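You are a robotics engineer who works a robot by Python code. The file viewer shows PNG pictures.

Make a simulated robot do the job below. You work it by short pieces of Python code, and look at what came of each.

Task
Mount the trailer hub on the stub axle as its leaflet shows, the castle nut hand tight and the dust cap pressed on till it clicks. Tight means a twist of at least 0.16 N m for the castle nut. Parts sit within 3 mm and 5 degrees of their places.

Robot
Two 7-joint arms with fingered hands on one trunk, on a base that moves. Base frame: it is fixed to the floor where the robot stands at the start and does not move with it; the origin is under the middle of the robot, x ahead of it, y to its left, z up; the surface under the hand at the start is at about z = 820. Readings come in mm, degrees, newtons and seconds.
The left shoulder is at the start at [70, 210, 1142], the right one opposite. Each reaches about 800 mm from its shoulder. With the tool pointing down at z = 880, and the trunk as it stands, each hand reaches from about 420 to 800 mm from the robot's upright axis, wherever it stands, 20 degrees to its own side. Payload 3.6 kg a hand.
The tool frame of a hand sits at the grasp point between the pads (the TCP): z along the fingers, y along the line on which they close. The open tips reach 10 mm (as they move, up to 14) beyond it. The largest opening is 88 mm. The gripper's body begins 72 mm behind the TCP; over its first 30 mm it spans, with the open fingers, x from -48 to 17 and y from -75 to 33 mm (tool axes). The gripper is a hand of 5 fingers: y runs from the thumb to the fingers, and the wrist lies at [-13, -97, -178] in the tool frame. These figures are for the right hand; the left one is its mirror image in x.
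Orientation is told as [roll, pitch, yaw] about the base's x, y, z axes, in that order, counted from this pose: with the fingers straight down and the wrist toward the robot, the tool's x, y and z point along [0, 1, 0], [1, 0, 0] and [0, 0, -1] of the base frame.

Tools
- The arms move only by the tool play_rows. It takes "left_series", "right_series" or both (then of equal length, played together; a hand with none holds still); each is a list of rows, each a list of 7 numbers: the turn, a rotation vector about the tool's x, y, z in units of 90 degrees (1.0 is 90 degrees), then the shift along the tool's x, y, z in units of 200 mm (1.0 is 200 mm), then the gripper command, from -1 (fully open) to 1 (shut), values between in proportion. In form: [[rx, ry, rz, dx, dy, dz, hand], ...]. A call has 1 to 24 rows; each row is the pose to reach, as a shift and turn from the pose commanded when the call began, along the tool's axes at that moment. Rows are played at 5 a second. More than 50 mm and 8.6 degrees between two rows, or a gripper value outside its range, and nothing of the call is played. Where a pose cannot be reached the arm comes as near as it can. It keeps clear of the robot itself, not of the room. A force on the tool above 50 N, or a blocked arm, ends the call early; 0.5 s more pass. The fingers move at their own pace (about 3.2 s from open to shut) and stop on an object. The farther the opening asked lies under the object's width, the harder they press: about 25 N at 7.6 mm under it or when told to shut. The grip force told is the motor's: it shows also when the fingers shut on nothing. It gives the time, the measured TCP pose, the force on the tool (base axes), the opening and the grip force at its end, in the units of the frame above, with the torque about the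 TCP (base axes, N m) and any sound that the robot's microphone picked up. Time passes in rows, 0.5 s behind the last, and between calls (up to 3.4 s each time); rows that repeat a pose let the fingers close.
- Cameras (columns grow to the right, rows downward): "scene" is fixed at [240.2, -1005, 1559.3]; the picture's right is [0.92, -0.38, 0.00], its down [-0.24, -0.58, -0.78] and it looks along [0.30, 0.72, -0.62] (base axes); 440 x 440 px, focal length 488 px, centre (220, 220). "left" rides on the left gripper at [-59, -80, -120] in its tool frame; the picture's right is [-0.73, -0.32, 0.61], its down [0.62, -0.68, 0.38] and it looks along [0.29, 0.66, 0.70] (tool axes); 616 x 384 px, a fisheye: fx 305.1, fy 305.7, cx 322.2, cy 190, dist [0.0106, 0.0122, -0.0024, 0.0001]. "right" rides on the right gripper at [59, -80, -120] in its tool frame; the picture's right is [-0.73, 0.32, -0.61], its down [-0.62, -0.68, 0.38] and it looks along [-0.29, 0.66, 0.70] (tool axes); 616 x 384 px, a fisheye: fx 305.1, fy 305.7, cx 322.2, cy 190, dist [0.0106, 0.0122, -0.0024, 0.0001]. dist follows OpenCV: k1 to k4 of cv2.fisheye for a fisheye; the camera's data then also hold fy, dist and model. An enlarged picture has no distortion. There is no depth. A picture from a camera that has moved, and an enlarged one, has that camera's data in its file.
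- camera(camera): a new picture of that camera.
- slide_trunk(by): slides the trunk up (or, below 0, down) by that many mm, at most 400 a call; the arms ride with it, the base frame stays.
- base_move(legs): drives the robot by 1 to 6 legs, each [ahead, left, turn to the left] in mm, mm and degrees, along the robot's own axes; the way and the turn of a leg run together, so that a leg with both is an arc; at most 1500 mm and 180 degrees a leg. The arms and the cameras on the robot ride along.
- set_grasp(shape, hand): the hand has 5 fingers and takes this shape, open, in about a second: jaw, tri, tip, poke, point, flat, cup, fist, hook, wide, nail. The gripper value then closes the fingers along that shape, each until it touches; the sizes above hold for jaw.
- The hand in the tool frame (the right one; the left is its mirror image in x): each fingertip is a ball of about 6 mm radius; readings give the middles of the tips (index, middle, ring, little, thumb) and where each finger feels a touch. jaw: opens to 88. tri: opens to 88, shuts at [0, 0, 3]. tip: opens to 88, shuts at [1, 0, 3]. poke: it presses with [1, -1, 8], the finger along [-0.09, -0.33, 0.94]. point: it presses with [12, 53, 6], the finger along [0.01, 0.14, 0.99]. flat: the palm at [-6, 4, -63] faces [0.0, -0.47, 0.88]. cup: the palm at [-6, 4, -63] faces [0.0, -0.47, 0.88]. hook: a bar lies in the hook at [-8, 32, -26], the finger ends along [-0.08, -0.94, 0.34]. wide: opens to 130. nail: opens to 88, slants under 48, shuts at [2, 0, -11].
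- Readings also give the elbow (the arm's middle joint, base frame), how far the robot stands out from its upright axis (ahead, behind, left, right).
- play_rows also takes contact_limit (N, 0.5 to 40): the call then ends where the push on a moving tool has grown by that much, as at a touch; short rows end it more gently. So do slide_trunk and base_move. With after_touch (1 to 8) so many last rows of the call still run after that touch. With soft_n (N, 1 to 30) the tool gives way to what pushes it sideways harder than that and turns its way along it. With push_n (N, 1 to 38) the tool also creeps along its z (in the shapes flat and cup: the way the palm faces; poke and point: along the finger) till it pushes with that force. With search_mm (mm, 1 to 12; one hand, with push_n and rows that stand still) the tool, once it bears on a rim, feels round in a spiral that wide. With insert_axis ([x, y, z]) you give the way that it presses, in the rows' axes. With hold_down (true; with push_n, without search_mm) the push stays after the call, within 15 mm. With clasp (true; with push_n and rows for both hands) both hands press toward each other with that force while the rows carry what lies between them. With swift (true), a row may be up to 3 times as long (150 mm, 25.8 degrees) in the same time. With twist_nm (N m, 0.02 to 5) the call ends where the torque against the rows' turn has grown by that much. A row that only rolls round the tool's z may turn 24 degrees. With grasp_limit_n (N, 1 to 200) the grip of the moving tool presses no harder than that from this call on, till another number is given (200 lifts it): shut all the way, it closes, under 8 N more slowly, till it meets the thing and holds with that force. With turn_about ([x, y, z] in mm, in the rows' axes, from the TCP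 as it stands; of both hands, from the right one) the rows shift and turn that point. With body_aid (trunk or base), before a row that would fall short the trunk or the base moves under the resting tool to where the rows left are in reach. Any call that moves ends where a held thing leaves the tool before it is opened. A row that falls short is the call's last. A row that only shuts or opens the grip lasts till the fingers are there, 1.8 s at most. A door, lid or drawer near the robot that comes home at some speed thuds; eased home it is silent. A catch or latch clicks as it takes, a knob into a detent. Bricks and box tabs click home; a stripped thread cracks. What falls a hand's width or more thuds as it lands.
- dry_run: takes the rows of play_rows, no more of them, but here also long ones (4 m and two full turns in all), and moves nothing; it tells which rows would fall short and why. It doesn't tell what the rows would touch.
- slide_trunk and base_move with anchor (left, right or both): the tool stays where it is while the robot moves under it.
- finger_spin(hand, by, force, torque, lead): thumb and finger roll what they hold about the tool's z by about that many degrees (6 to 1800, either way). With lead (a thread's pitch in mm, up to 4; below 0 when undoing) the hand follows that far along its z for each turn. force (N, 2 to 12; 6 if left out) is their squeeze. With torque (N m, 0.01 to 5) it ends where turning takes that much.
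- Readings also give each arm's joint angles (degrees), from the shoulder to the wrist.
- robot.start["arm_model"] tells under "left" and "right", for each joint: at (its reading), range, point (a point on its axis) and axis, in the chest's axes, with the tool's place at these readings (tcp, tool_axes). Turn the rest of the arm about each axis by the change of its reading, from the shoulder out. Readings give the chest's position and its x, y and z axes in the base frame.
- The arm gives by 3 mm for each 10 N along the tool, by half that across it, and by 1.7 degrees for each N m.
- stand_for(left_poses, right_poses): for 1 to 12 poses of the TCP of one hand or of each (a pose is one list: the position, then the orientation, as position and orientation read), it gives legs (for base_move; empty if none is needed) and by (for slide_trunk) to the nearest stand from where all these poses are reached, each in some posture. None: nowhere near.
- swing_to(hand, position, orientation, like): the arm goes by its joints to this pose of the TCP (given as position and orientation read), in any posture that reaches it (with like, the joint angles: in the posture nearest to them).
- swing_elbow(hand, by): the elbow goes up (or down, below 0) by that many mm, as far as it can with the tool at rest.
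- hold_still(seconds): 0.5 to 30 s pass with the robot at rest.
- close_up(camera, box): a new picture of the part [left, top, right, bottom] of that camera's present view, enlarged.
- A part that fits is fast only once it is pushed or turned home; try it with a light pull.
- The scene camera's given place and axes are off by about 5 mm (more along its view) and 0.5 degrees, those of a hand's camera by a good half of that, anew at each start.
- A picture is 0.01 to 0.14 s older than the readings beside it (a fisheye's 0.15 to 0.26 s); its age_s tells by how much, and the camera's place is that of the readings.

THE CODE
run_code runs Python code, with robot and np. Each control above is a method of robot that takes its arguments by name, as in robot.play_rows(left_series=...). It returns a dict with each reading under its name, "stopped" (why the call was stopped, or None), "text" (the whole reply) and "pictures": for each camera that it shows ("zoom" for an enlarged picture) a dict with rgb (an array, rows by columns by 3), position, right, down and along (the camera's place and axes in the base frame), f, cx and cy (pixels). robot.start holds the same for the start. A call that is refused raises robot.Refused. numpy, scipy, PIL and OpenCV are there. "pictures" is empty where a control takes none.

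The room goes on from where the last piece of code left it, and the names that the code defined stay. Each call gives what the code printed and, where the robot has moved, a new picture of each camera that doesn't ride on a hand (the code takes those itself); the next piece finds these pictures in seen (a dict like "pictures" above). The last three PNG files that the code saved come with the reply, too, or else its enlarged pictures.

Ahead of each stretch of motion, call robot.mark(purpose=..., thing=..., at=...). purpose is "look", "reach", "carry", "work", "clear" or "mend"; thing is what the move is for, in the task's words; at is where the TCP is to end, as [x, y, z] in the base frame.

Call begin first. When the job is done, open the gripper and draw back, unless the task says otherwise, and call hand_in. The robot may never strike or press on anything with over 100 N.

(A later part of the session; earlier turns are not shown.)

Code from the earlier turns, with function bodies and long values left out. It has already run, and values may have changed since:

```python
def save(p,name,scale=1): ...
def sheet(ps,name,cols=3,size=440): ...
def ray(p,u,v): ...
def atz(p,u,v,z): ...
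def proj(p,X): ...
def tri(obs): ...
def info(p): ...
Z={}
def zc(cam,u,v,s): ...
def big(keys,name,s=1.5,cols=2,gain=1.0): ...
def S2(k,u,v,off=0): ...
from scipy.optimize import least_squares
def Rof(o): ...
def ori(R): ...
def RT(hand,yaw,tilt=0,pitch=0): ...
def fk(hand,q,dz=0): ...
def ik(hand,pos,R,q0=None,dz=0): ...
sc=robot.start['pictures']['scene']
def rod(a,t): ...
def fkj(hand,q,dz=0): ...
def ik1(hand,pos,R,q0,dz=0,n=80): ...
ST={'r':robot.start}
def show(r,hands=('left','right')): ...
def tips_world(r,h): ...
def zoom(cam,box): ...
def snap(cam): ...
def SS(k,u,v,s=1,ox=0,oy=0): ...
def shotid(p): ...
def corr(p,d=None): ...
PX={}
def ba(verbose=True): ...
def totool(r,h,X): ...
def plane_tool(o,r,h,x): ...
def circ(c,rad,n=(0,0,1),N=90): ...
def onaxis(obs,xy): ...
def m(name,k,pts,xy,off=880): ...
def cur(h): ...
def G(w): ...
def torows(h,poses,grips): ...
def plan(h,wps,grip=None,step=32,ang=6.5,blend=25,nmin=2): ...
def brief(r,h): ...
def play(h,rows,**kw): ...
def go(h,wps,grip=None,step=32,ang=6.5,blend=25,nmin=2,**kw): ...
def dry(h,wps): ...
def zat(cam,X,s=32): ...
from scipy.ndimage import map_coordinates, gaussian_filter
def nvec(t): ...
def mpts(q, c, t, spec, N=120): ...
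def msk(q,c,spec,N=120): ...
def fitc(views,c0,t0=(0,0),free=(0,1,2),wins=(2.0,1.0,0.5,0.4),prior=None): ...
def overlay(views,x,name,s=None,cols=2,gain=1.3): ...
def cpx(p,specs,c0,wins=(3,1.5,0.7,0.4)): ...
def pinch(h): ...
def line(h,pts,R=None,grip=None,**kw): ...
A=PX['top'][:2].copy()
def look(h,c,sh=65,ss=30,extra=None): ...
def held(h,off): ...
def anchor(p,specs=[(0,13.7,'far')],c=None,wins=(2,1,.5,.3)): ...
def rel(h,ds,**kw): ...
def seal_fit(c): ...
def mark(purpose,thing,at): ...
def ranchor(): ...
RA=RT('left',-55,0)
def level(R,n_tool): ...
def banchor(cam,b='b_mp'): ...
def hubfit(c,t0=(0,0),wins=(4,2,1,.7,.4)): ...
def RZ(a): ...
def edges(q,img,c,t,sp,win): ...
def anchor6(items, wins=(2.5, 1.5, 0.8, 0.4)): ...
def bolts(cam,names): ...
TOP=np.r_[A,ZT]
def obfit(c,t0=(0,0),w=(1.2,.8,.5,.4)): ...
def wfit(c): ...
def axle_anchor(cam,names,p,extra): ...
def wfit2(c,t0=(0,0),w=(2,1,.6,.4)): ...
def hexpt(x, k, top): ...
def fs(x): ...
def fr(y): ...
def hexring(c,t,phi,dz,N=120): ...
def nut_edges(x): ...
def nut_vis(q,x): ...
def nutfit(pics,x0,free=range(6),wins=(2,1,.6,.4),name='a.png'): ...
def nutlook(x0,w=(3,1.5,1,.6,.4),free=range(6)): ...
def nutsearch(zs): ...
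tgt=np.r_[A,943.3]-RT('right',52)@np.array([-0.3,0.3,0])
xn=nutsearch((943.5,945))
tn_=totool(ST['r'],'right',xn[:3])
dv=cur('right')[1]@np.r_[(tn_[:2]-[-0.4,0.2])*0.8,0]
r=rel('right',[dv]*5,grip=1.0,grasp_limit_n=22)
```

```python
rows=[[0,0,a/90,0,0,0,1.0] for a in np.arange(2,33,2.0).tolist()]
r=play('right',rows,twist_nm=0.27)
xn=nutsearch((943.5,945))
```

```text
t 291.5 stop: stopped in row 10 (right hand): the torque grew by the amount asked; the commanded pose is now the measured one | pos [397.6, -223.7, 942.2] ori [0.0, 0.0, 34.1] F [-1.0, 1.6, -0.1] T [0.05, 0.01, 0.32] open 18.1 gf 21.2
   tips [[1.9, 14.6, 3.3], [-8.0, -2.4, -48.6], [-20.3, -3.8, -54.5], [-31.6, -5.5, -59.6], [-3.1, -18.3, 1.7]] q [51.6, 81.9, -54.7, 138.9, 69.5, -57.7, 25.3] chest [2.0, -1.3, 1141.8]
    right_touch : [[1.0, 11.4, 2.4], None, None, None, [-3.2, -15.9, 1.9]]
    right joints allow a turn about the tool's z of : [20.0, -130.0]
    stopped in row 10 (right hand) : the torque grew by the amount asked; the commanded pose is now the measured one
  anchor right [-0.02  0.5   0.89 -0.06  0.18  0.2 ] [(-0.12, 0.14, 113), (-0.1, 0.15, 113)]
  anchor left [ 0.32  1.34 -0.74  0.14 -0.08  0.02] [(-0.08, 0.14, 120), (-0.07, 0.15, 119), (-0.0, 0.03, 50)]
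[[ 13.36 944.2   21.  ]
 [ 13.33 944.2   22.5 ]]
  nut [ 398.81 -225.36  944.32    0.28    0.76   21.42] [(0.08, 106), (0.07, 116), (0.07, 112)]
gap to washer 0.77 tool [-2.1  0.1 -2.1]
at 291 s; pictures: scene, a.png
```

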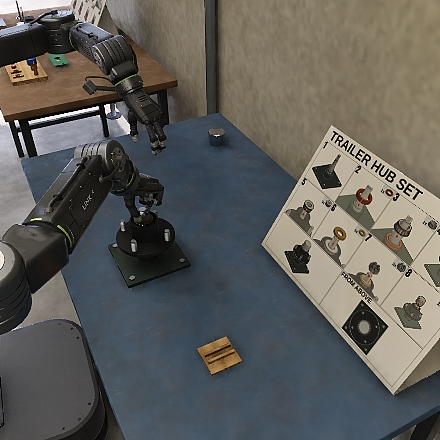

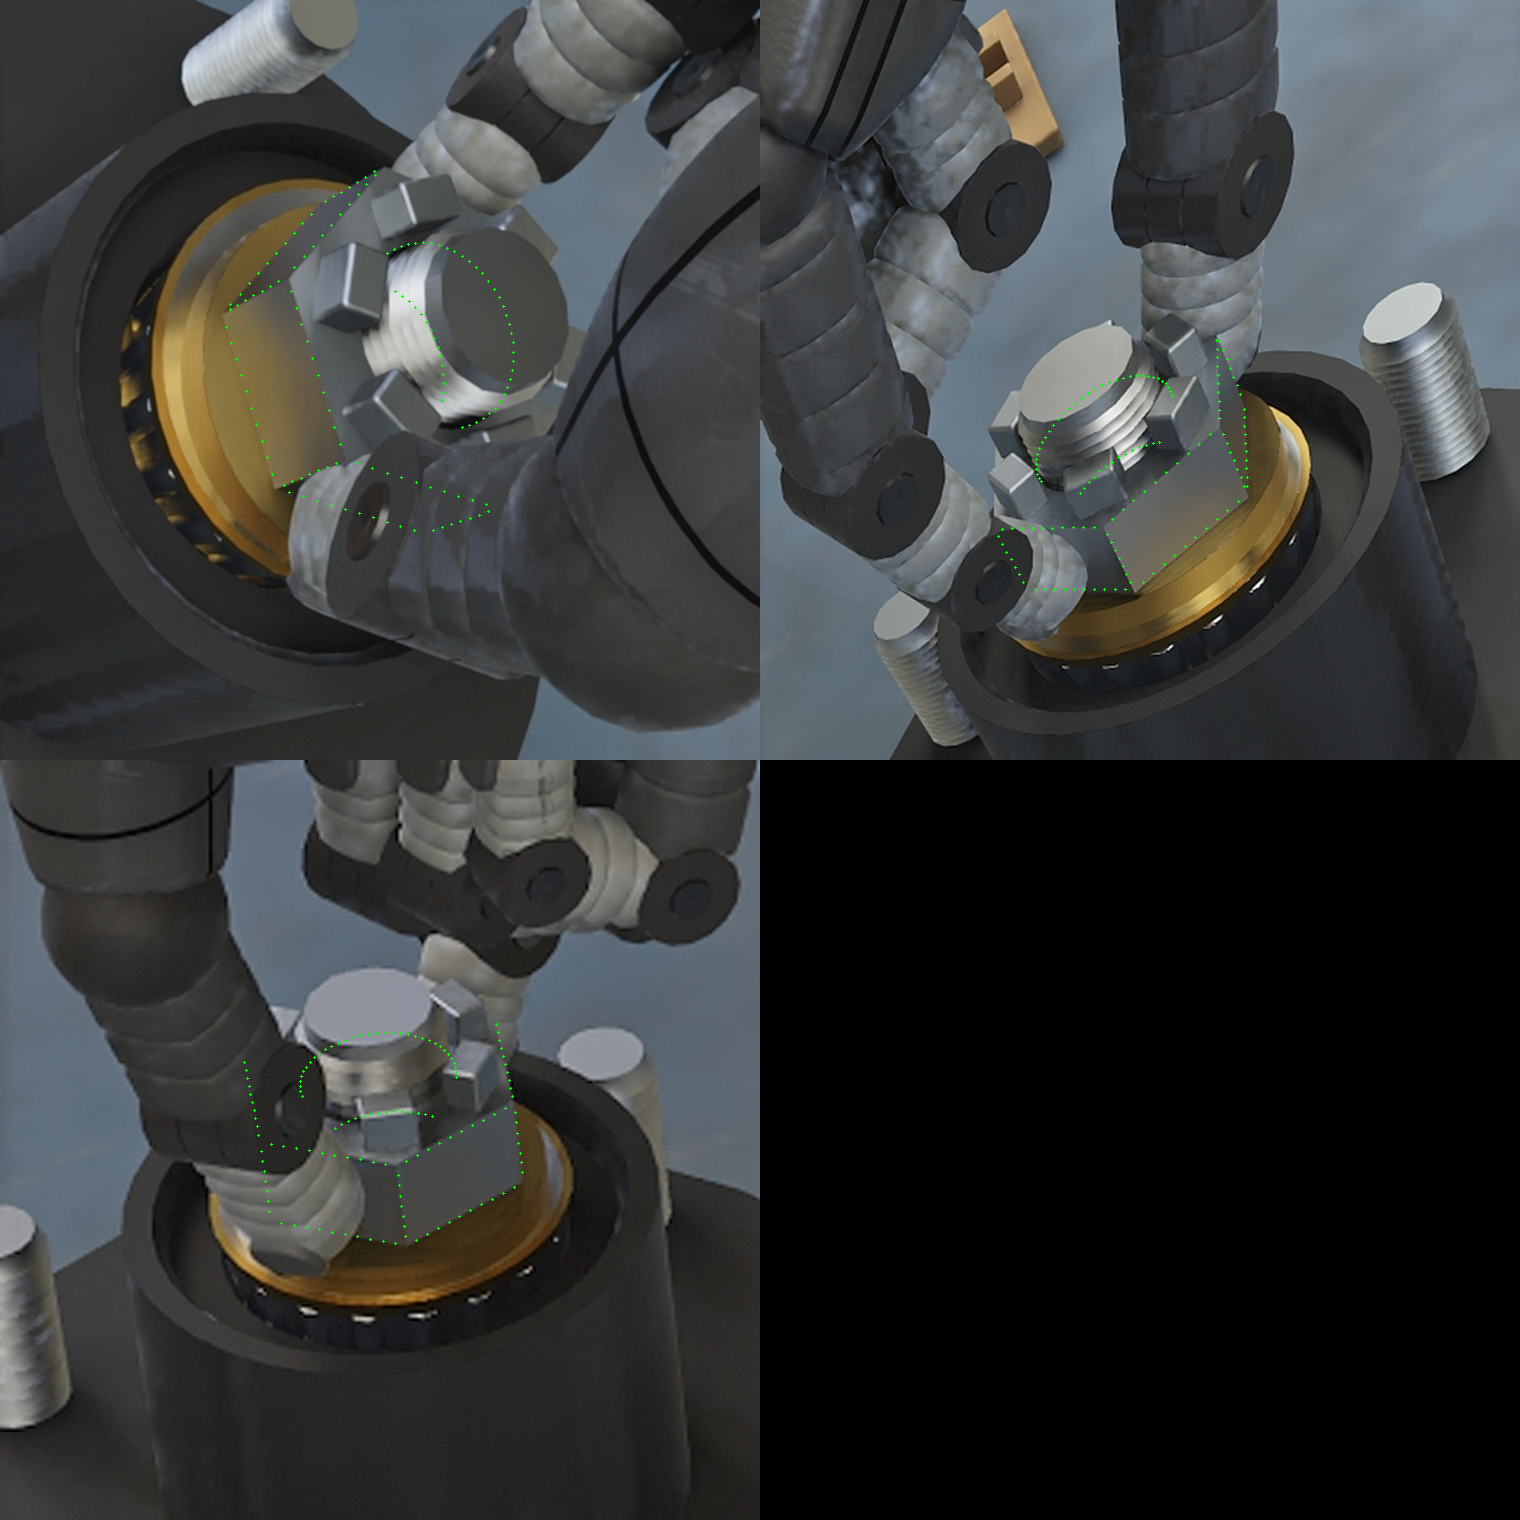

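```python
pr=snap('right')
def camat(pos,R):
    q=dict(pr);q['position']=np.array(pos)+R@np.array([59,-80,-120.]);q['right']=R@np.array([-.73,.32,-.61]);q['down']=R@np.array([-.62,-.68,.38]);q['along']=R@np.array([-.29,.66,.70]);return q
S0=np.array([240.2,-1005,1559.3])
for pos,y in [([440,-500,930],55),([440,-500,930],65),([460,-490,950],65),([500,-440,980],65),([520,-420,980],70),([540,-380,990],75),([530,-400,990],75)]:
    R=RT('right',y);q,e,mg,el=ik1('right',np.array(pos),R,ST['r']['right_joint angles']);w=np.array(pos)+R@np.array([-13,-97,-178.])
    print(pos,y,proj(camat(pos,R),[np.r_[A,926],np.r_[A,995]]).round().tolist(),round(mg),'wrist px',proj(sc,w).round(),'elbow',proj(sc,el).round())
print(proj(sc,[np.r_[A,926],np.r_[A,995]]).round(),ST['r']['right_elbow'])
```

```text
[440, -500, 930] 55 [[238.0, -42.0], [276.0, -99.0]] 11 wrist px [[206. 277.]] elbow [[-38. 290.]]
[440, -500, 930] 65 [[279.0, -25.0], [319.0, -75.0]] 4 wrist px [[220. 277.]] elbow [[-21. 284.]]
[460, -490, 950] 65 [[252.0, -16.0], [289.0, -68.0]] 3 wrist px [[231. 257.]] elbow [[ -8. 272.]]
[500, -440, 980] 65 [[193.0, 11.0], [224.0, -49.0]] 6 wrist px [[244. 210.]] elbow [[ 15. 249.]]
[520, -420, 980] 70 [[187.0, 16.0], [219.0, -46.0]] 5 wrist px [[257. 198.]] elbow [[ 36. 232.]]
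[540, -380, 990] 75 [[167.0, 36.0], [194.0, -29.0]] 5 wrist px [[263. 173.]] elbow [[ 55. 214.]]
[530, -400, 990] 75 [[186.0, 31.0], [216.0, -30.0]] 3 wrist px [[263. 182.]] elbow [[ 48. 218.]]
[[146. 223.]
 [142. 196.]] [133.1, -510.5, 1114.1]
at 291 s; pictures: none, as the robot has not moved
```

```python
rest=np.array([440,-510,930.]);mark('clear','castle nut',rest)
r=rel('right',[[0,0,0]]*2,grip=G(48))
p0,R_=cur('right')
rows=plan('right',[(p0+[0,0,50],R_),([410,-330,985],RT('right',32)),(rest,RT('right',30))],step=30,blend=16)
t=robot.dry_run(right_series=rows)['text'];print(t)
r=play('right',rows)
# where the hub's rim is, from the scene and the left camera
c=np.r_[A,926.4];Z['t2']=zat('scene',c,22);u,v_=proj(corr(snap('left')),c)[0];Z['t3']=zoom('left',[u-45,0,u+45,90])
anchor6(bolts('left',['b_pp','b_mp'])+[(Z['t3'],TOP,[(0,13.7,'near')])],wins=(1.2,.8,.4))
v=[(Z['t2'],[(0,58.1,[(0,50),(110,160)]),(0,51.1,'near')]),(Z['t3'],[(0,58.1,[(200,250),(300,350)]),(0,51.1,'near')])]
xh=fitc(v,c,free=range(5),wins=(1.2,.8,.4));overlay(v,xh,'a.png',gain=1.8);HC=xh[:3].copy()
C0=PX['cap'].copy();RC=RT('left',-15)
rows=plan('left',[(C0+[0,0,70],RC),(C0+[0,0,22],RC)],grip=G(62),step=30,blend=20)
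t=robot.dry_run(left_series=rows)['text'];print(t);dry('left',[(C0+[0,0,22],RC),(C0+[0,0,-10],RC)])
if t.startswith('every'):
    mark('reach','dust cap',C0-[0,0,8])
    r=play('left',rows)
    look('left',C0-[0,0,12],70,26)
    big(['t1'],'b.png',1.4,1,1.3);big(['t2'],'c.png',2,1,1.3)
```

```text
t 293.5 stop: None | pos [397.8, -224.1, 942.7] ori [0.0, 0.1, 33.7] F [-0.4, -0.5, -0.2] T [-0.01, 0.02, -0.02] open 48.3 gf 0.1
   tips [[0.4, 29.2, 4.5], [-8.0, -2.5, -39.6], [-21.0, -6.5, -47.5], [-30.4, -6.9, -52.6], [-1.3, -31.3, 1.8]] q [51.7, 81.8, -54.6, 139.0, 69.3, -58.1, 25.9] chest [2.0, -1.4, 1141.8]
    left_mean force : [0.04, 0.04, 0.05]
    right_mean force : [-0.19, 0.25, -0.24]
    right joints allow a turn about the tool's z of : [20.0, -130.0]
every row is in reach
right fingertips at the last pose, as now bent (base frame): [[466.0, -494.0, 926.0], [442.0, -518.0, 970.0], [446.0, -531.0, 977.0], [449.0, -539.0, 983.0], [414.0, -526.0, 928.0]]
t 297.0 stop: None | pos [440.4, -510.3, 929.8] ori [0.1, -0.2, 30.1] F [0.5, 0.5, -0.4] T [-0.02, 0.05, -0.02] open 48.4 gf 0.0
   tips [[0.4, 29.2, 4.5], [-8.0, -2.5, -39.6], [-21.2, -5.8, -46.3], [-31.4, -7.0, -51.5], [-1.3, -31.3, 1.8]] q [50.1, 95.6, -60.1, 90.9, 119.4, -50.9, -45.5] chest [1.9, -2.5, 1142.9]
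    right joints allow a turn about the tool's z of : [80.0, -30.0]
  anchor left [ 0.06  0.95 -0.78  0.14 -0.03  0.08] [(-0.08, 0.14, 120), (-0.08, 0.14, 118), (-0.01, 0.04, 50)]
  fit [ 398.58 -224.46  926.54   -0.18    0.33] res(med,mad,n) [(0.04, 0.04, 34), (0.03, 0.05, 48), (0.05, 0.04, 33), (0.04, 0.04, 50)]
every row is in reach
left fingertips at the last pose, as now bent (base frame): [[760.0, 162.0, 876.0], [764.0, 176.0, 876.0], [728.0, 200.0, 926.0], [729.0, 210.0, 931.0], [693.0, 188.0, 876.0]]
every row is in reach
left fingertips at the last pose, as now bent (base frame): [[760.0, 163.0, 844.0], [764.0, 176.0, 844.0], [728.0, 200.0, 894.0], [729.0, 210.0, 899.0], [693.0, 188.0, 844.0]]
t 300.5 stop: None | pos [726.8, 178.9, 878.7] ori [0.0, 0.1, -14.9] F [-0.8, -0.2, 0.5] T [0.02, 0.02, 0.01] open 62.1 gf 0.0
   tips [[-6.9, 37.9, 2.7], [7.4, 37.0, 2.6], [21.2, -6.2, -47.2], [31.0, -7.0, -52.0], [0.3, -36.5, 3.0]] q [80.2, 24.1, -86.8, 48.3, 76.1, -46.8, 12.8] chest [2.4, -2.1, 1143.3]
    left joints allow a turn about the tool's z of : [20.0, -60.0]
at 301 s; pictures: scene, a.png, b.png, c.png
```

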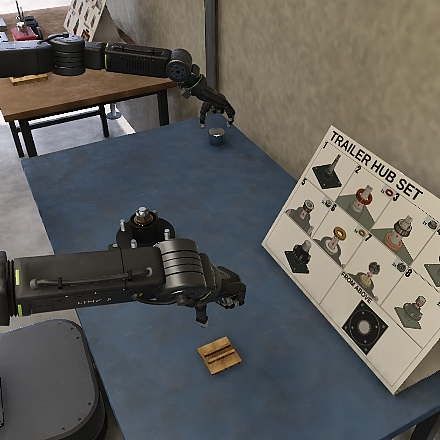

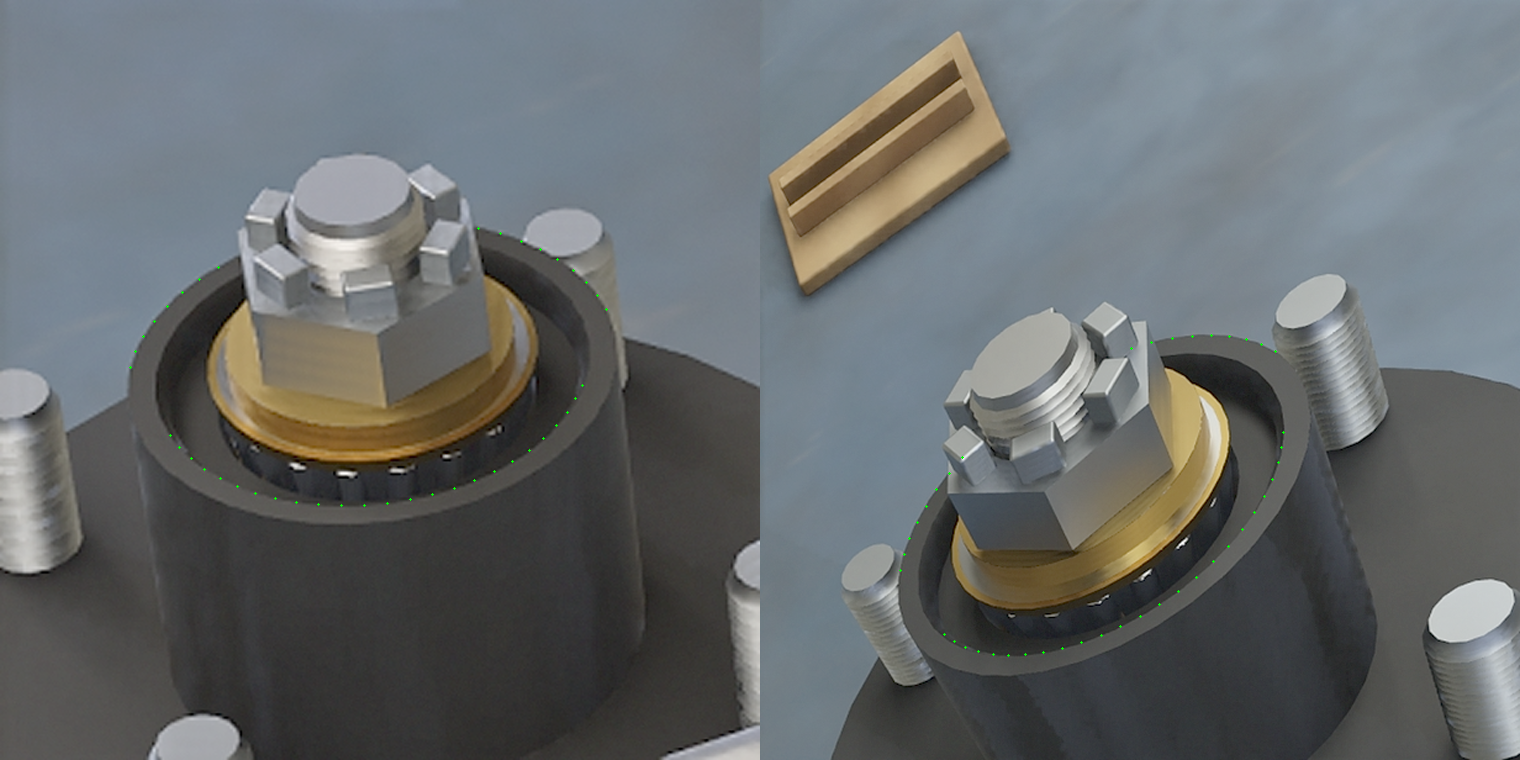

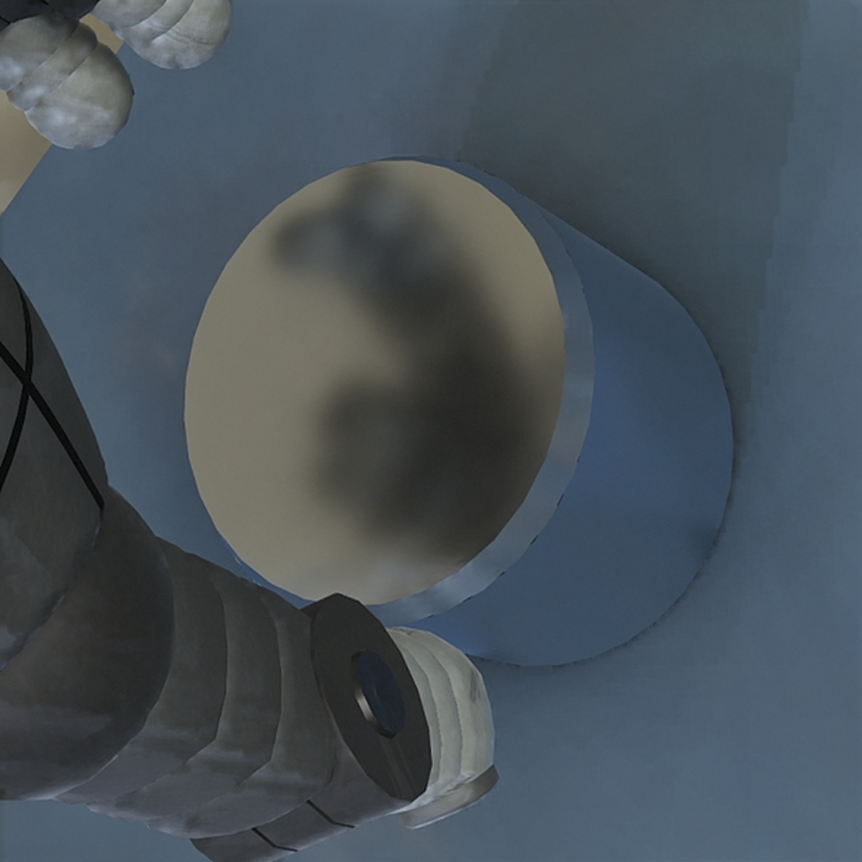

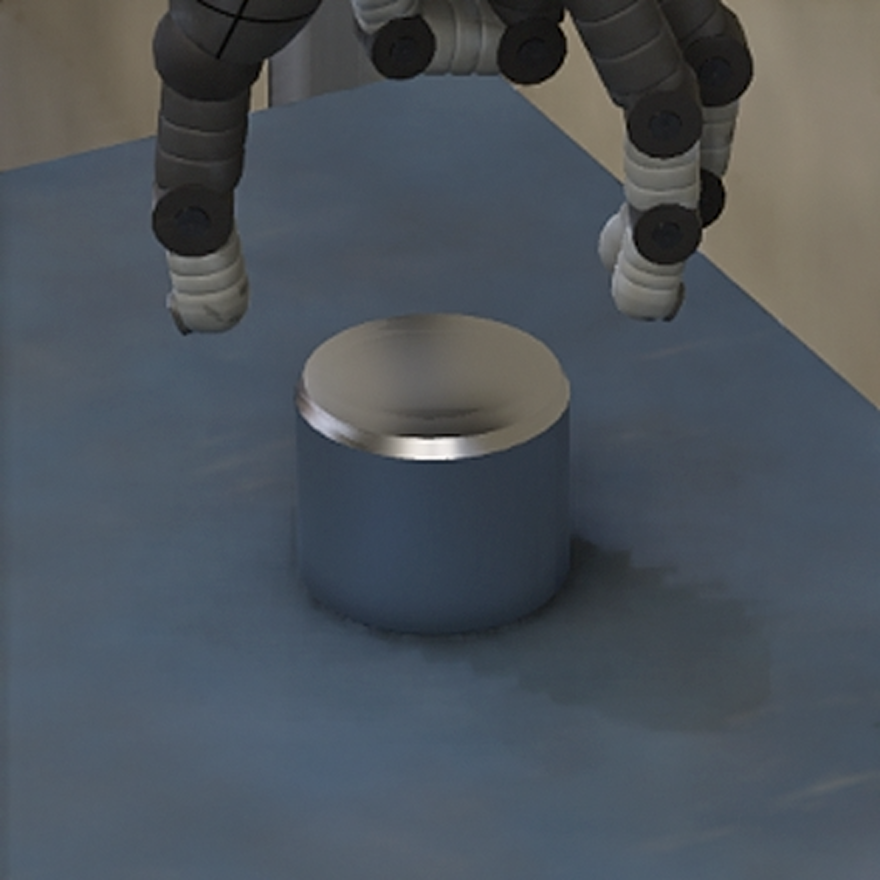

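```python
qL=corr(Z['t1']);qS=corr(Z['t2'])
Lp={'top':[(185,420),(385,160),(565,370),(500,545),(240,555),(260,225),(520,220)],'ch':[(594,370),(560,495),(480,590),(575,260)],'bot':[(734,445),(700,325),(690,585),(560,666)]}
Sp={'top':[(304,376),(435,314),(435,438),(565,376)],'ch':[(296,396),(433,461),(571,396)],'bot':[(433,634),(301,570),(571,570)]}
def f(x):
    c=x[:3];o=[]
    for k,(dz,rad) in dict(top=(0,x[3]),ch=(-x[5],x[4]),bot=(-x[6],x[4])).items():
        for u,v in Lp[k]: o.append(np.linalg.norm(atz(qL,*SS('t1',u,v,1.4)[1:],c[2]+x[9]+dz)[:2]-c[:2]-x[7:9])-rad)
        for u,v in Sp[k]: o.append(0.5*(np.linalg.norm(atz(qS,*SS('t2',u,v,2)[1:],c[2]+dz)[:2]-c[:2])-rad))
    return np.r_[o,x[7:]*0.1,(c[2]-x[6]-819.8)*0.5]
s=least_squares(f,np.r_[C0,21.5,23.3,2.5,37,0,0,0]);print(s.x.round(2),s.fun.round(1));xc=s.x
print(totool(ST['r'],'left',xc[:3]+xc[7:]))
```

```text
[727.85 178.12 857.21  22.58  23.94   3.08  37.4   -1.34  -0.04  -1.01] [ 0.1  0.1 -0.2  0.6 -0.2 -0.1 -0.2  0.  -0.1 -0.4  0.1 -0.1 -0.3 -0.1  0.3  0.1  0.2 -0.  -0.1  0.3 -0.1  0.1  0.  -0.1  0.  -0.1 -0.  -0.1  0. ]
[-0.86365943 -0.02923633 22.5028725 ]
at 301 s; pictures: none, as the robot has not moved
```

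```python
dv=cur('left')[1]@np.array([-0.7,0.8,22.5+8.5])
r=rel('left',[dv*f for f in [0.15,0.42,0.72,0.92,1]])
CAP_L=[(0,45.2,'all'),(-3.05,47.9,'near'),(-37.4,47.9,'near')];CAP_S=[(0,45.2,'far'),(-3.05,47.9,'near'),(-37.4,47.9,'near')]
if not r.get('left_touch'):
    r=rel('left',[[0,0,0]]*6,grip=1.0,grasp_limit_n=22)
look('left',xc[:3]-[0,0,12],75,26)
v=[(Z['t1'],CAP_L),(Z['t2'],CAP_S)]
xk=fitc(v[:1],xc[:3],free=range(5),wins=(3,1.5,.7,.4));xk2=fitc(v[1:],xc[:3],free=(0,1),wins=(3,1.5,.7,.4));overlay(v,[xk,xk2],'a.png');print(totool(r,'left',xk[:3]))
```

```text
t 301.9 stop: None | pos [728.6, 177.8, 848.2] ori [0.0, 0.1, -14.9] F [-0.2, 0.7, -0.3] T [0.03, -0.02, 0.02] open 62.1 gf 0.0
   tips [[-6.9, 37.9, 2.7], [7.4, 37.0, 2.6], [21.2, -6.2, -47.2], [31.0, -7.0, -52.0], [0.3, -36.5, 3.0]] q [77.1, 21.6, -86.0, 43.1, 76.3, -43.9, 9.8] chest [2.4, -2.2, 1143.3]
    left joints allow a turn about the tool's z of : [10.0, -60.0]
t 305.1 stop: None | pos [727.7, 179.9, 848.4] ori [0.1, 0.0, -14.9] F [-0.2, -0.7, -0.1] T [0.04, 0.01, 0.01] open 34.9 gf 22.3
   tips [[-7.8, 26.1, 2.3], [7.8, 23.8, 3.0], [20.8, -5.4, -55.4], [30.8, -5.1, -59.4], [-0.2, -28.4, 3.2]] q [77.1, 22.0, -86.1, 44.0, 76.0, -43.8, 10.3] chest [2.4, -2.1, 1143.3]
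    left_mean force : [-0.15, 0.04, -0.04]
    left_touch : [[-7.4, 22.0, 3.8], [6.9, 21.1, 3.3], None, None, [0.0, -25.0, 2.9]]
    right_mean force : [-0.05, -0.08, 0.12]
    left joints allow a turn about the tool's z of : [10.0, -60.0]
  fit [728.05 178.77 856.84  -0.05   0.06] res(med,mad,n) [(-0.04, 0.04, 87), (0.11, 0.03, 35), (0.0, 0.03, 46)]
  fit [727.28 179.09 857.21   0.     0.  ] res(med,mad,n) [(0.03, 0.05, 50), (0.04, 0.04, 50), (-0.04, 0.16, 50)]
[-0.988301    0.63362448 -8.44283409]
at 305 s; pictures: scene, a.png
```

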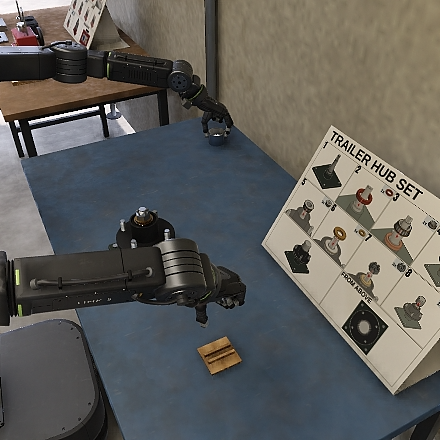

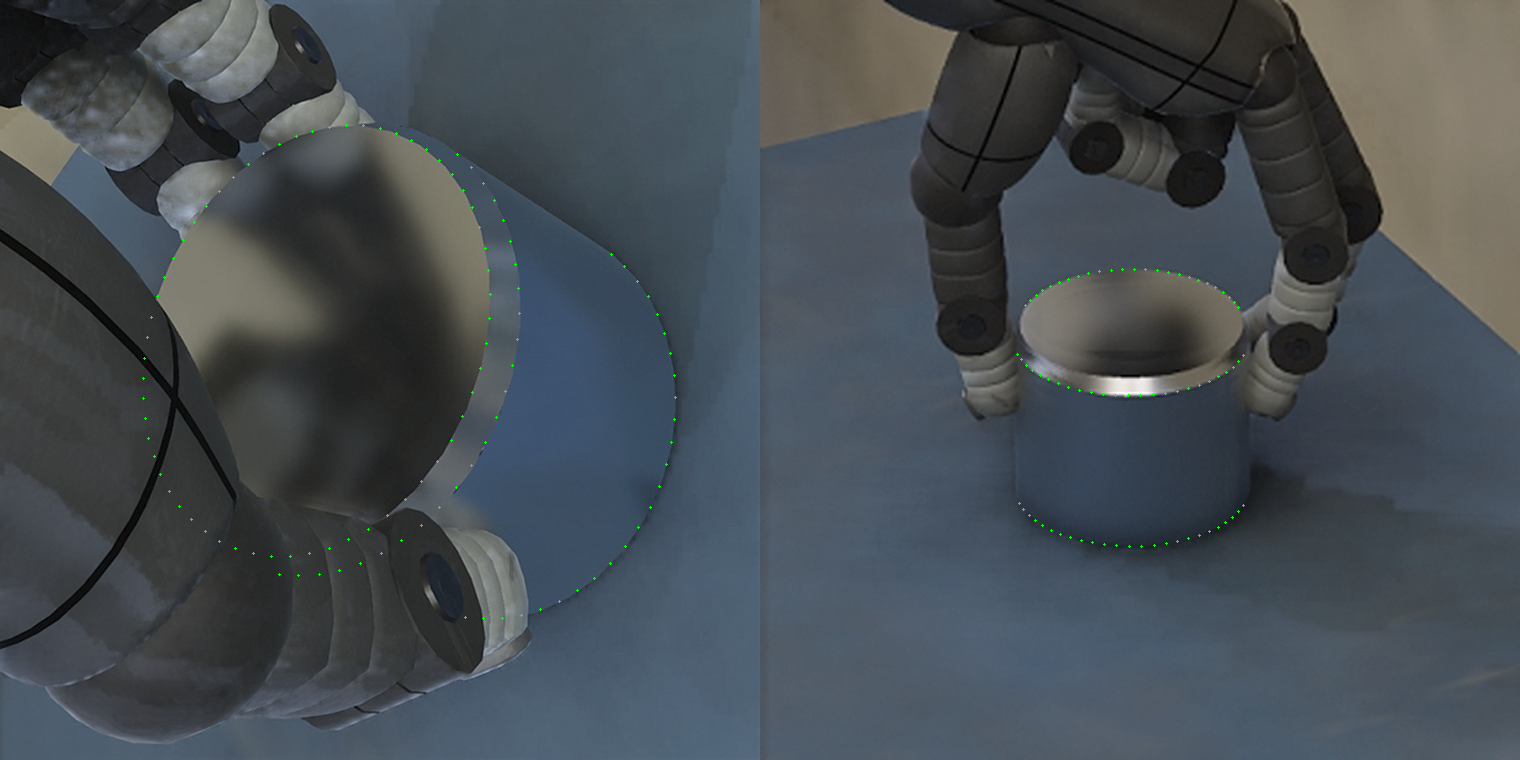

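```python
offc=totool(r,'left',xk[:3]);p0,R_=cur('left')
tgt=np.r_[HC[:2],942+37.4]-RA@offc
rows=plan('left',[(p0+[-10,-10,55],R_),([450,-160,1012],RA),(tgt+[0,0,41],RA),(tgt+[0,0,14],RA)],step=31,blend=14)
t=robot.dry_run(left_series=rows)['text'];print(t)
def capfit(c,t0=(0,0),w=(3,1.5,.7,.4)):
    Z['t1']=zat('left',c-[0,0,22],88);Z['t2']=zat('scene',c-[0,0,22],24)
    anchor6(bolts('left',['b_mm','b_mp']));anchor6(bolts('left',['b_mm','b_mp'])+[(Z['t1'],HC,[(0,51.1,'near')])],wins=(1.2,.8,.4))
    v=[(Z['t1'],[(0,45.2,(110,350)),(-3.05,47.9,(140,235)),(-37.4,47.9,(130,235))]),(Z['t2'],[(0,45.2,(70,260)),(-3.05,47.9,(-175,-95)),(-37.4,47.9,'near')])]
    if c[2]<964: v=[(p,s[:2]) for p,s in v]
    x=fitc(v,c,t0,free=range(3),wins=w[:2]);x=fitc(v,x[:3],t0,free=range(5),wins=w[1:]);overlay(v,x,'a.png',gain=1.6)
    print('top',(x[:3]-HC).round(2),'bottom',(x[:3]-37.4*nvec(x[3:])-HC).round(2),'tool',totool(ST['r'],'left',x[:3]).round(1));return x
if t.startswith('every'):
    mark('carry','dust cap',np.r_[HC[:2],953])
    r=play('left',rows)
    xk=capfit(held('left',offc))
```

```text
every row is in reach
left fingertips at the last pose, as now bent (base frame): [[407.0, -251.0, 982.0], [420.0, -241.0, 982.0], [414.0, -209.0, 1040.0], [422.0, -204.0, 1044.0], [384.0, -203.0, 982.0]]
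t 310.6 stop: None | pos [398.8, -226.0, 983.9] ori [-0.2, 0.0, -55.0] F [0.1, -0.5, -0.6] T [0.0, 0.01, 0.0] open 34.9 gf 21.7
   tips [[-7.8, 26.1, 2.3], [6.8, 24.0, 2.8], [21.7, -3.4, -54.4], [30.8, -5.1, -59.4], [1.6, -28.3, 2.9]] q [94.7, -4.8, -90.4, 95.0, 66.3, -63.4, 51.9] chest [2.2, -3.8, 1142.2]
    left_touch : [[-7.3, 22.0, 3.2], [6.0, 21.1, 3.1], None, None, [1.4, -25.4, 3.2]]
    left joints allow a turn about the tool's z of : [90.0, -50.0]
  anchor left [-0.19 -0.36  0.17 -0.02 -0.05  0.01] [(-0.12, 0.14, 119), (-0.14, 0.16, 114)]
  anchor left [-0.69 -0.67  0.58 -0.1   0.07  0.  ] [(-0.1, 0.16, 118), (-0.14, 0.15, 114), (0.02, 0.04, 50)]
  fit [ 398.44 -225.74  993.73    0.      0.  ] res(med,mad,n) [(-0.14, 0.06, 77), (0.05, 0.05, 32), (-0.02, 0.03, 35), (-0.0, 0.05, 63), (0.14, 0.06, 27), (-0.06, 0.07, 48)]
  fit [ 398.46 -225.72  993.69    0.05   -0.17] res(med,mad,n) [(-0.09, 0.04, 76), (0.05, 0.04, 32), (-0.06, 0.08, 35), (-0.03, 0.05, 62), (0.08, 0.05, 27), (-0.03, 0.06, 50)]
top [-0.12 -1.26 67.16] bottom [-0.15 -1.15 29.76] tool [-0.1 -0.4 -9.8]
at 311 s; pictures: scene, a.png
```

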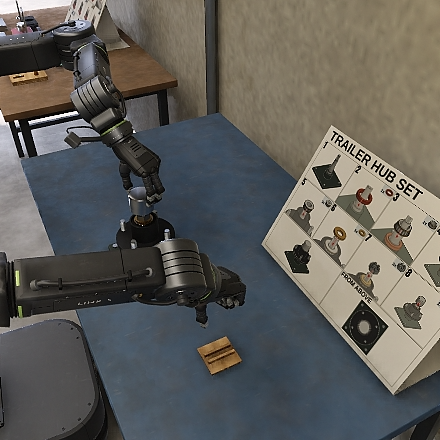

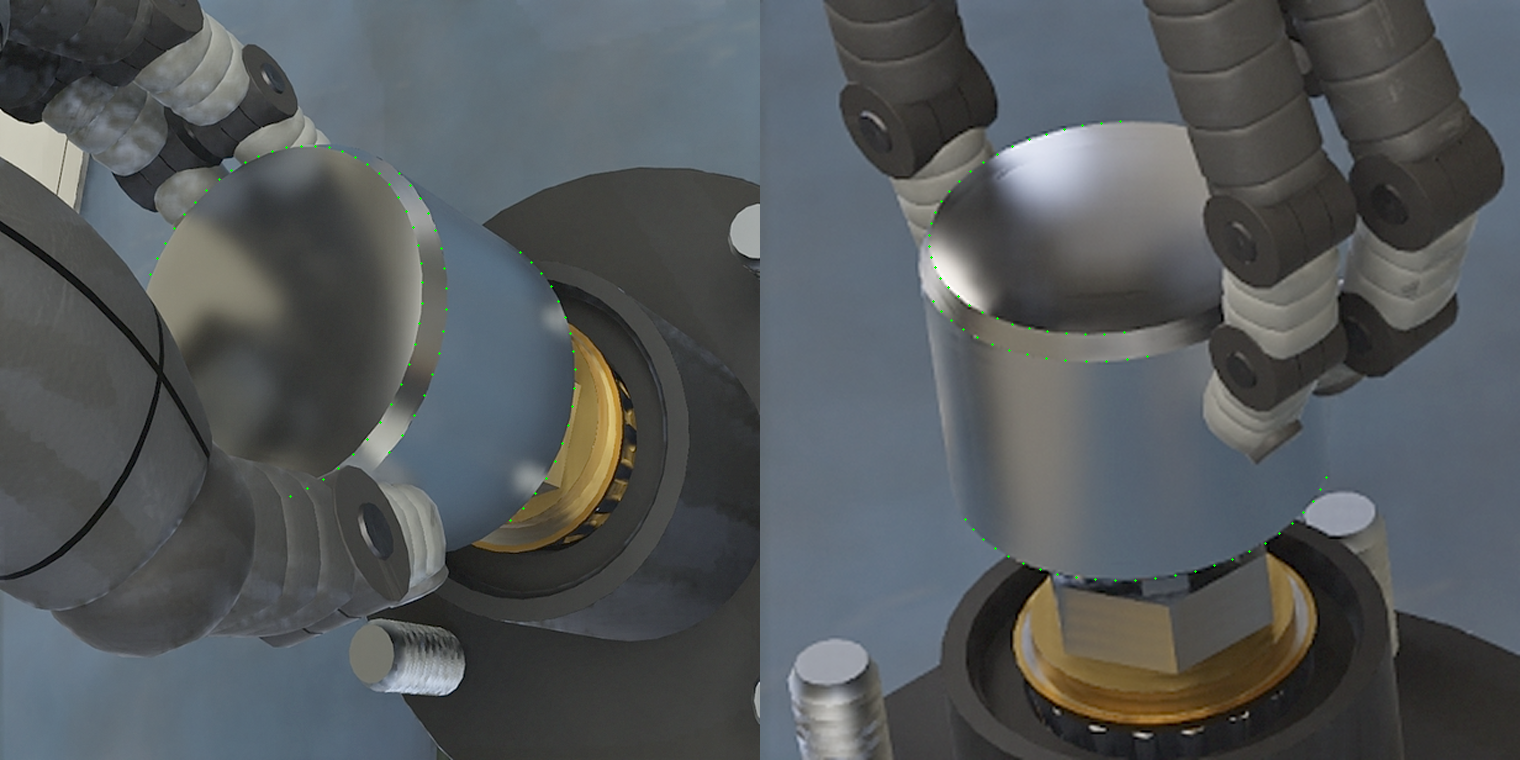

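```python
d=(HC[:2]-xk[:2])*0.7
r=rel('left',[np.r_[d,-z] for z in [3,9,16,22,25.5,27]])
xk=capfit(np.r_[HC[:2],xk[2]-27])
```

```text
t 312.0 stop: None | pos [400.4, -224.7, 959.2] ori [-0.2, 0.0, -55.0] F [-1.0, 0.9, -0.8] T [0.01, -0.01, 0.01] open 34.7 gf 22.3
   tips [[-7.3, 25.0, 3.3], [6.8, 24.0, 2.8], [21.7, -3.4, -54.4], [30.8, -5.1, -59.4], [-1.8, -28.4, 2.9]] q [92.0, -4.5, -92.7, 95.5, 62.9, -61.9, 53.0] chest [2.3, -3.8, 1142.2]
    left_touch : [[-6.9, 20.7, 3.3], [5.7, 20.7, 2.4], None, None, [-0.4, -24.7, 3.0]]
    left joints allow a turn about the tool's z of : [90.0, -50.0]
  anchor left [-0.77 -0.88 -0.65 -0.06 -0.08 -0.03] [(-0.1, 0.15, 118), (-0.14, 0.16, 115)]
  anchor left [-1.5  -1.62 -0.06 -0.24  0.13 -0.  ] [(-0.1, 0.15, 118), (-0.14, 0.15, 114), (0.01, 0.04, 46)]
  fit [ 398.89 -224.38  968.34    0.      0.  ] res(med,mad,n) [(-0.21, 0.17, 77), (-0.16, 0.06, 32), (-0.03, 0.06, 35), (0.11, 0.22, 63), (0.25, 0.13, 27), (0.04, 0.28, 50)]
  fit [ 399.11 -224.36  968.24    0.3    -0.12] res(med,mad,n) [(-0.05, 0.1, 76), (0.03, 0.04, 32), (-0.0, 0.04, 35), (0.11, 0.17, 53), (0.18, 0.17, 25), (0.01, 0.23, 44)]
top [ 0.53  0.11 41.71] bottom [0.33 0.18 4.31] tool [-0.9 -1.  -9. ]
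at 312 s; pictures: scene, a.png
```

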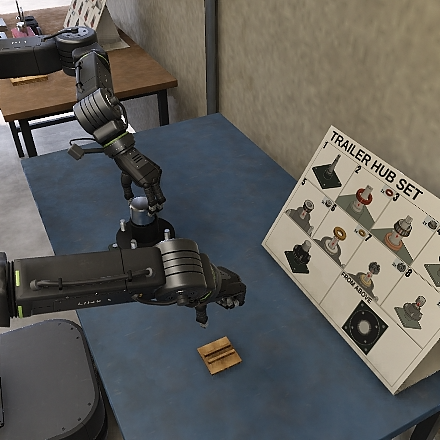

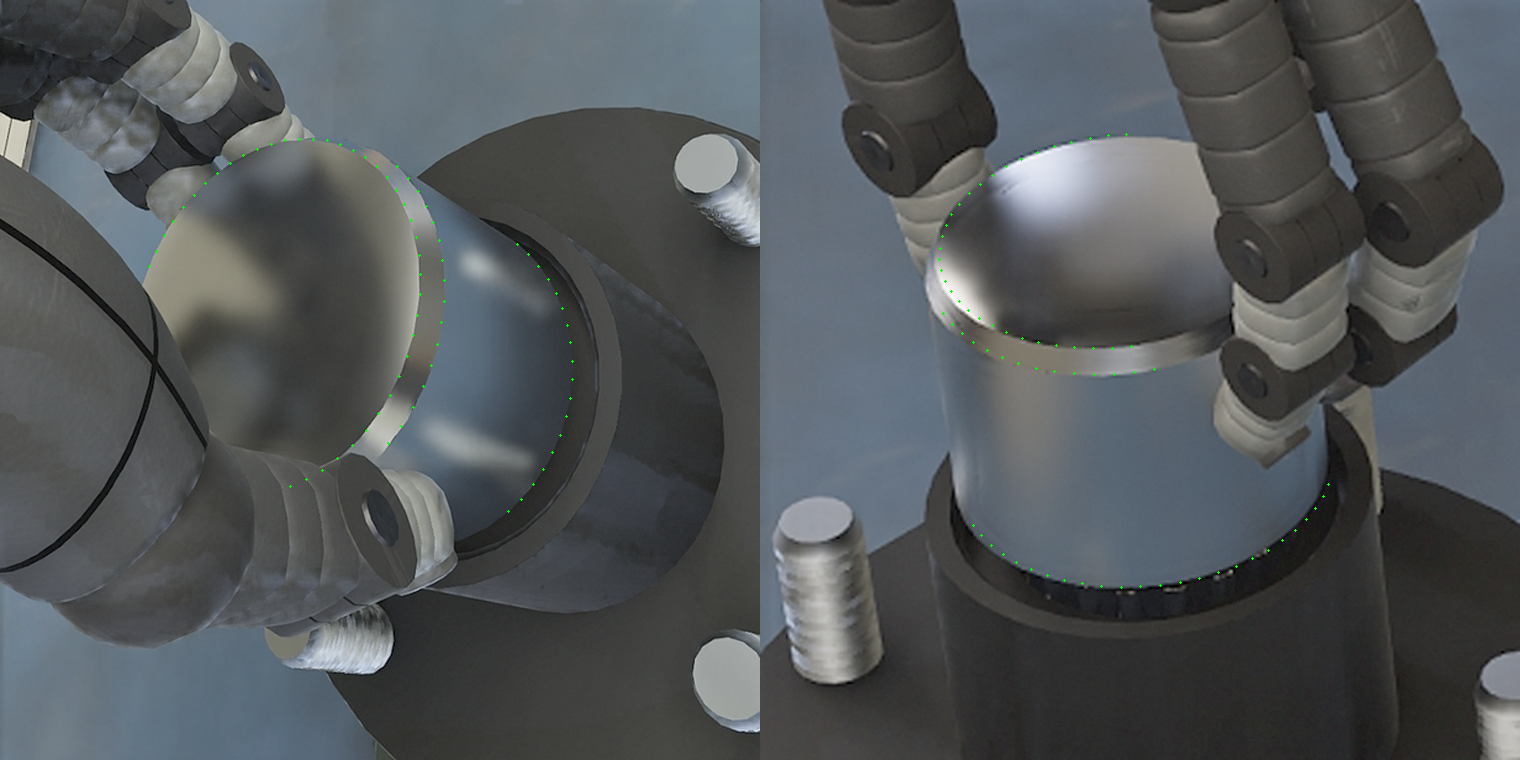

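```python
mark('work','dust cap',np.r_[HC[:2],950])
z0=cur('left')[0][2]
r=rel('left',[[-0.1,0,-z] for z in [2,4,5.5,7,8,9,10,11,12,13,14,15,16]],contact_limit=25)
print([l for l in r['text'].split('\n') if not l.startswith(('left_','right_'))][6:])
xk=capfit(np.r_[HC[:2],xk[2]+cur('left')[0][2]-z0+0.7])
```

```text
t 314.8 stop: None | pos [400.3, -225.0, 948.5] ori [-0.1, -0.3, -55.1] F [0.4, -1.3, 13.9] T [0.02, 0.04, 0.02] open 35.1 gf 22.3
   tips [[-7.3, 25.0, 3.3], [6.8, 24.0, 2.8], [21.7, -3.4, -54.4], [30.8, -5.1, -59.4], [0.0, -27.4, 3.6]] q [88.1, -4.6, -91.2, 95.1, 59.6, -63.5, 51.7] chest [1.4, -2.1, 1142.4]
    left_touch : [[-6.4, 21.5, 2.9], [6.2, 21.8, 3.4], None, None, [-0.6, -25.1, 2.6]]
    left joints allow a turn about the tool's z of : [90.0, -50.0]
    heard : snap
['chest axes: [[1.0, -0.0001, -0.0013], [0.0001, 1.0, 0.0019], [0.0013, -0.0019, 1.0]]', 'heard: snap']
  anchor left [-0.83 -0.04  0.24 -0.05 -0.1   0.03] [(-0.12, 0.14, 117), (-0.13, 0.16, 115)]
  anchor left [-0.63  0.73 -0.05  0.11 -0.17 -0.06] [(-0.1, 0.15, 117), (-0.16, 0.16, 113), (-0.01, 0.1, 42)]
  fit [ 398.57 -224.    959.45    0.      0.  ] res(med,mad,n) [(0.03, 0.06, 78), (0.22, 0.04, 32), (-0.19, 0.07, 63), (-0.06, 0.04, 27)]
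  fit [ 398.58 -223.96  959.41   -0.09    0.38] res(med,mad,n) [(-0.01, 0.04, 77), (0.17, 0.04, 32), (-0.15, 0.06, 63), (-0.04, 0.06, 27)]
top [-0.01  0.5  32.87] bottom [ 0.05  0.25 -4.53] tool [ -0.8  -1.8 -10.9]
at 315 s; pictures: scene, a.png
```

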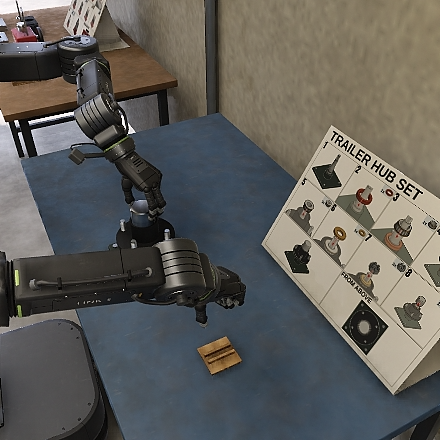

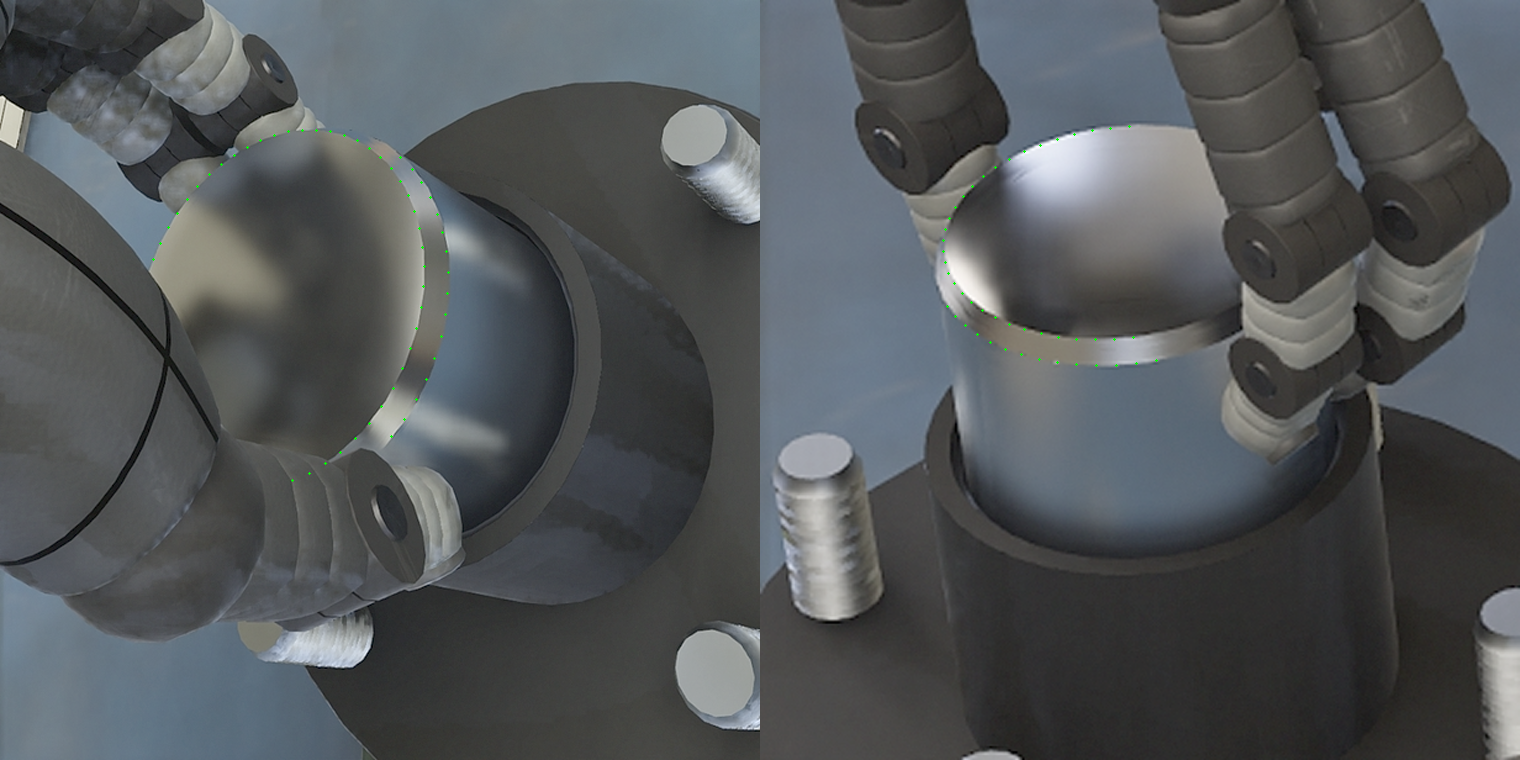

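```python
r=rel('left',[[0,0,z] for z in [2,4,5.2,6.2,6.2,6.2]])
xk=capfit(xk[:3],w=(1.5,1,.6,.4))
```

```text
t 316.1 stop: None | pos [399.9, -225.5, 949.1] ori [-0.1, -0.2, -55.1] F [1.4, -0.8, 4.8] T [0.03, 0.0, 0.05] open 34.8 gf 21.8
   tips [[-8.0, 25.0, 2.9], [6.8, 24.0, 2.8], [21.7, -3.4, -54.4], [30.8, -5.1, -59.4], [0.0, -27.4, 3.6]] q [88.2, -4.6, -91.0, 95.2, 59.8, -63.9, 51.8] chest [1.6, -2.8, 1142.5]
    left_mean force : [0.75, -0.54, 4.97]
    left_touch : [[-5.8, 22.0, 4.0], [6.7, 20.8, 2.4], None, None, [0.3, -24.9, 3.6]]
    right_mean force : [0.41, 0.15, 0.13]
    left joints allow a turn about the tool's z of : [90.0, -50.0]
  anchor left [ 0.02 -0.47 -0.08 -0.1  -0.06 -0.04] [(-0.12, 0.13, 117), (-0.15, 0.16, 113)]
  anchor left [ 0.36  0.34 -0.29  0.07 -0.14 -0.09] [(-0.11, 0.15, 113), (-0.15, 0.14, 113), (0.02, 0.09, 41)]
  fit [ 398.55 -223.97  959.43    0.      0.  ] res(med,mad,n) [(0.01, 0.04, 77), (0.2, 0.05, 32), (-0.21, 0.06, 63), (-0.07, 0.03, 26)]
  fit [ 398.54 -223.95  959.42   -0.01    0.33] res(med,mad,n) [(-0.02, 0.04, 76), (0.17, 0.04, 32), (-0.14, 0.06, 62), (0.0, 0.06, 27)]
top [-0.04  0.51 32.88] bottom [-0.03  0.3  -4.52] tool [ -0.2  -2.  -10.3]
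at 316 s; pictures: scene, a.png
```

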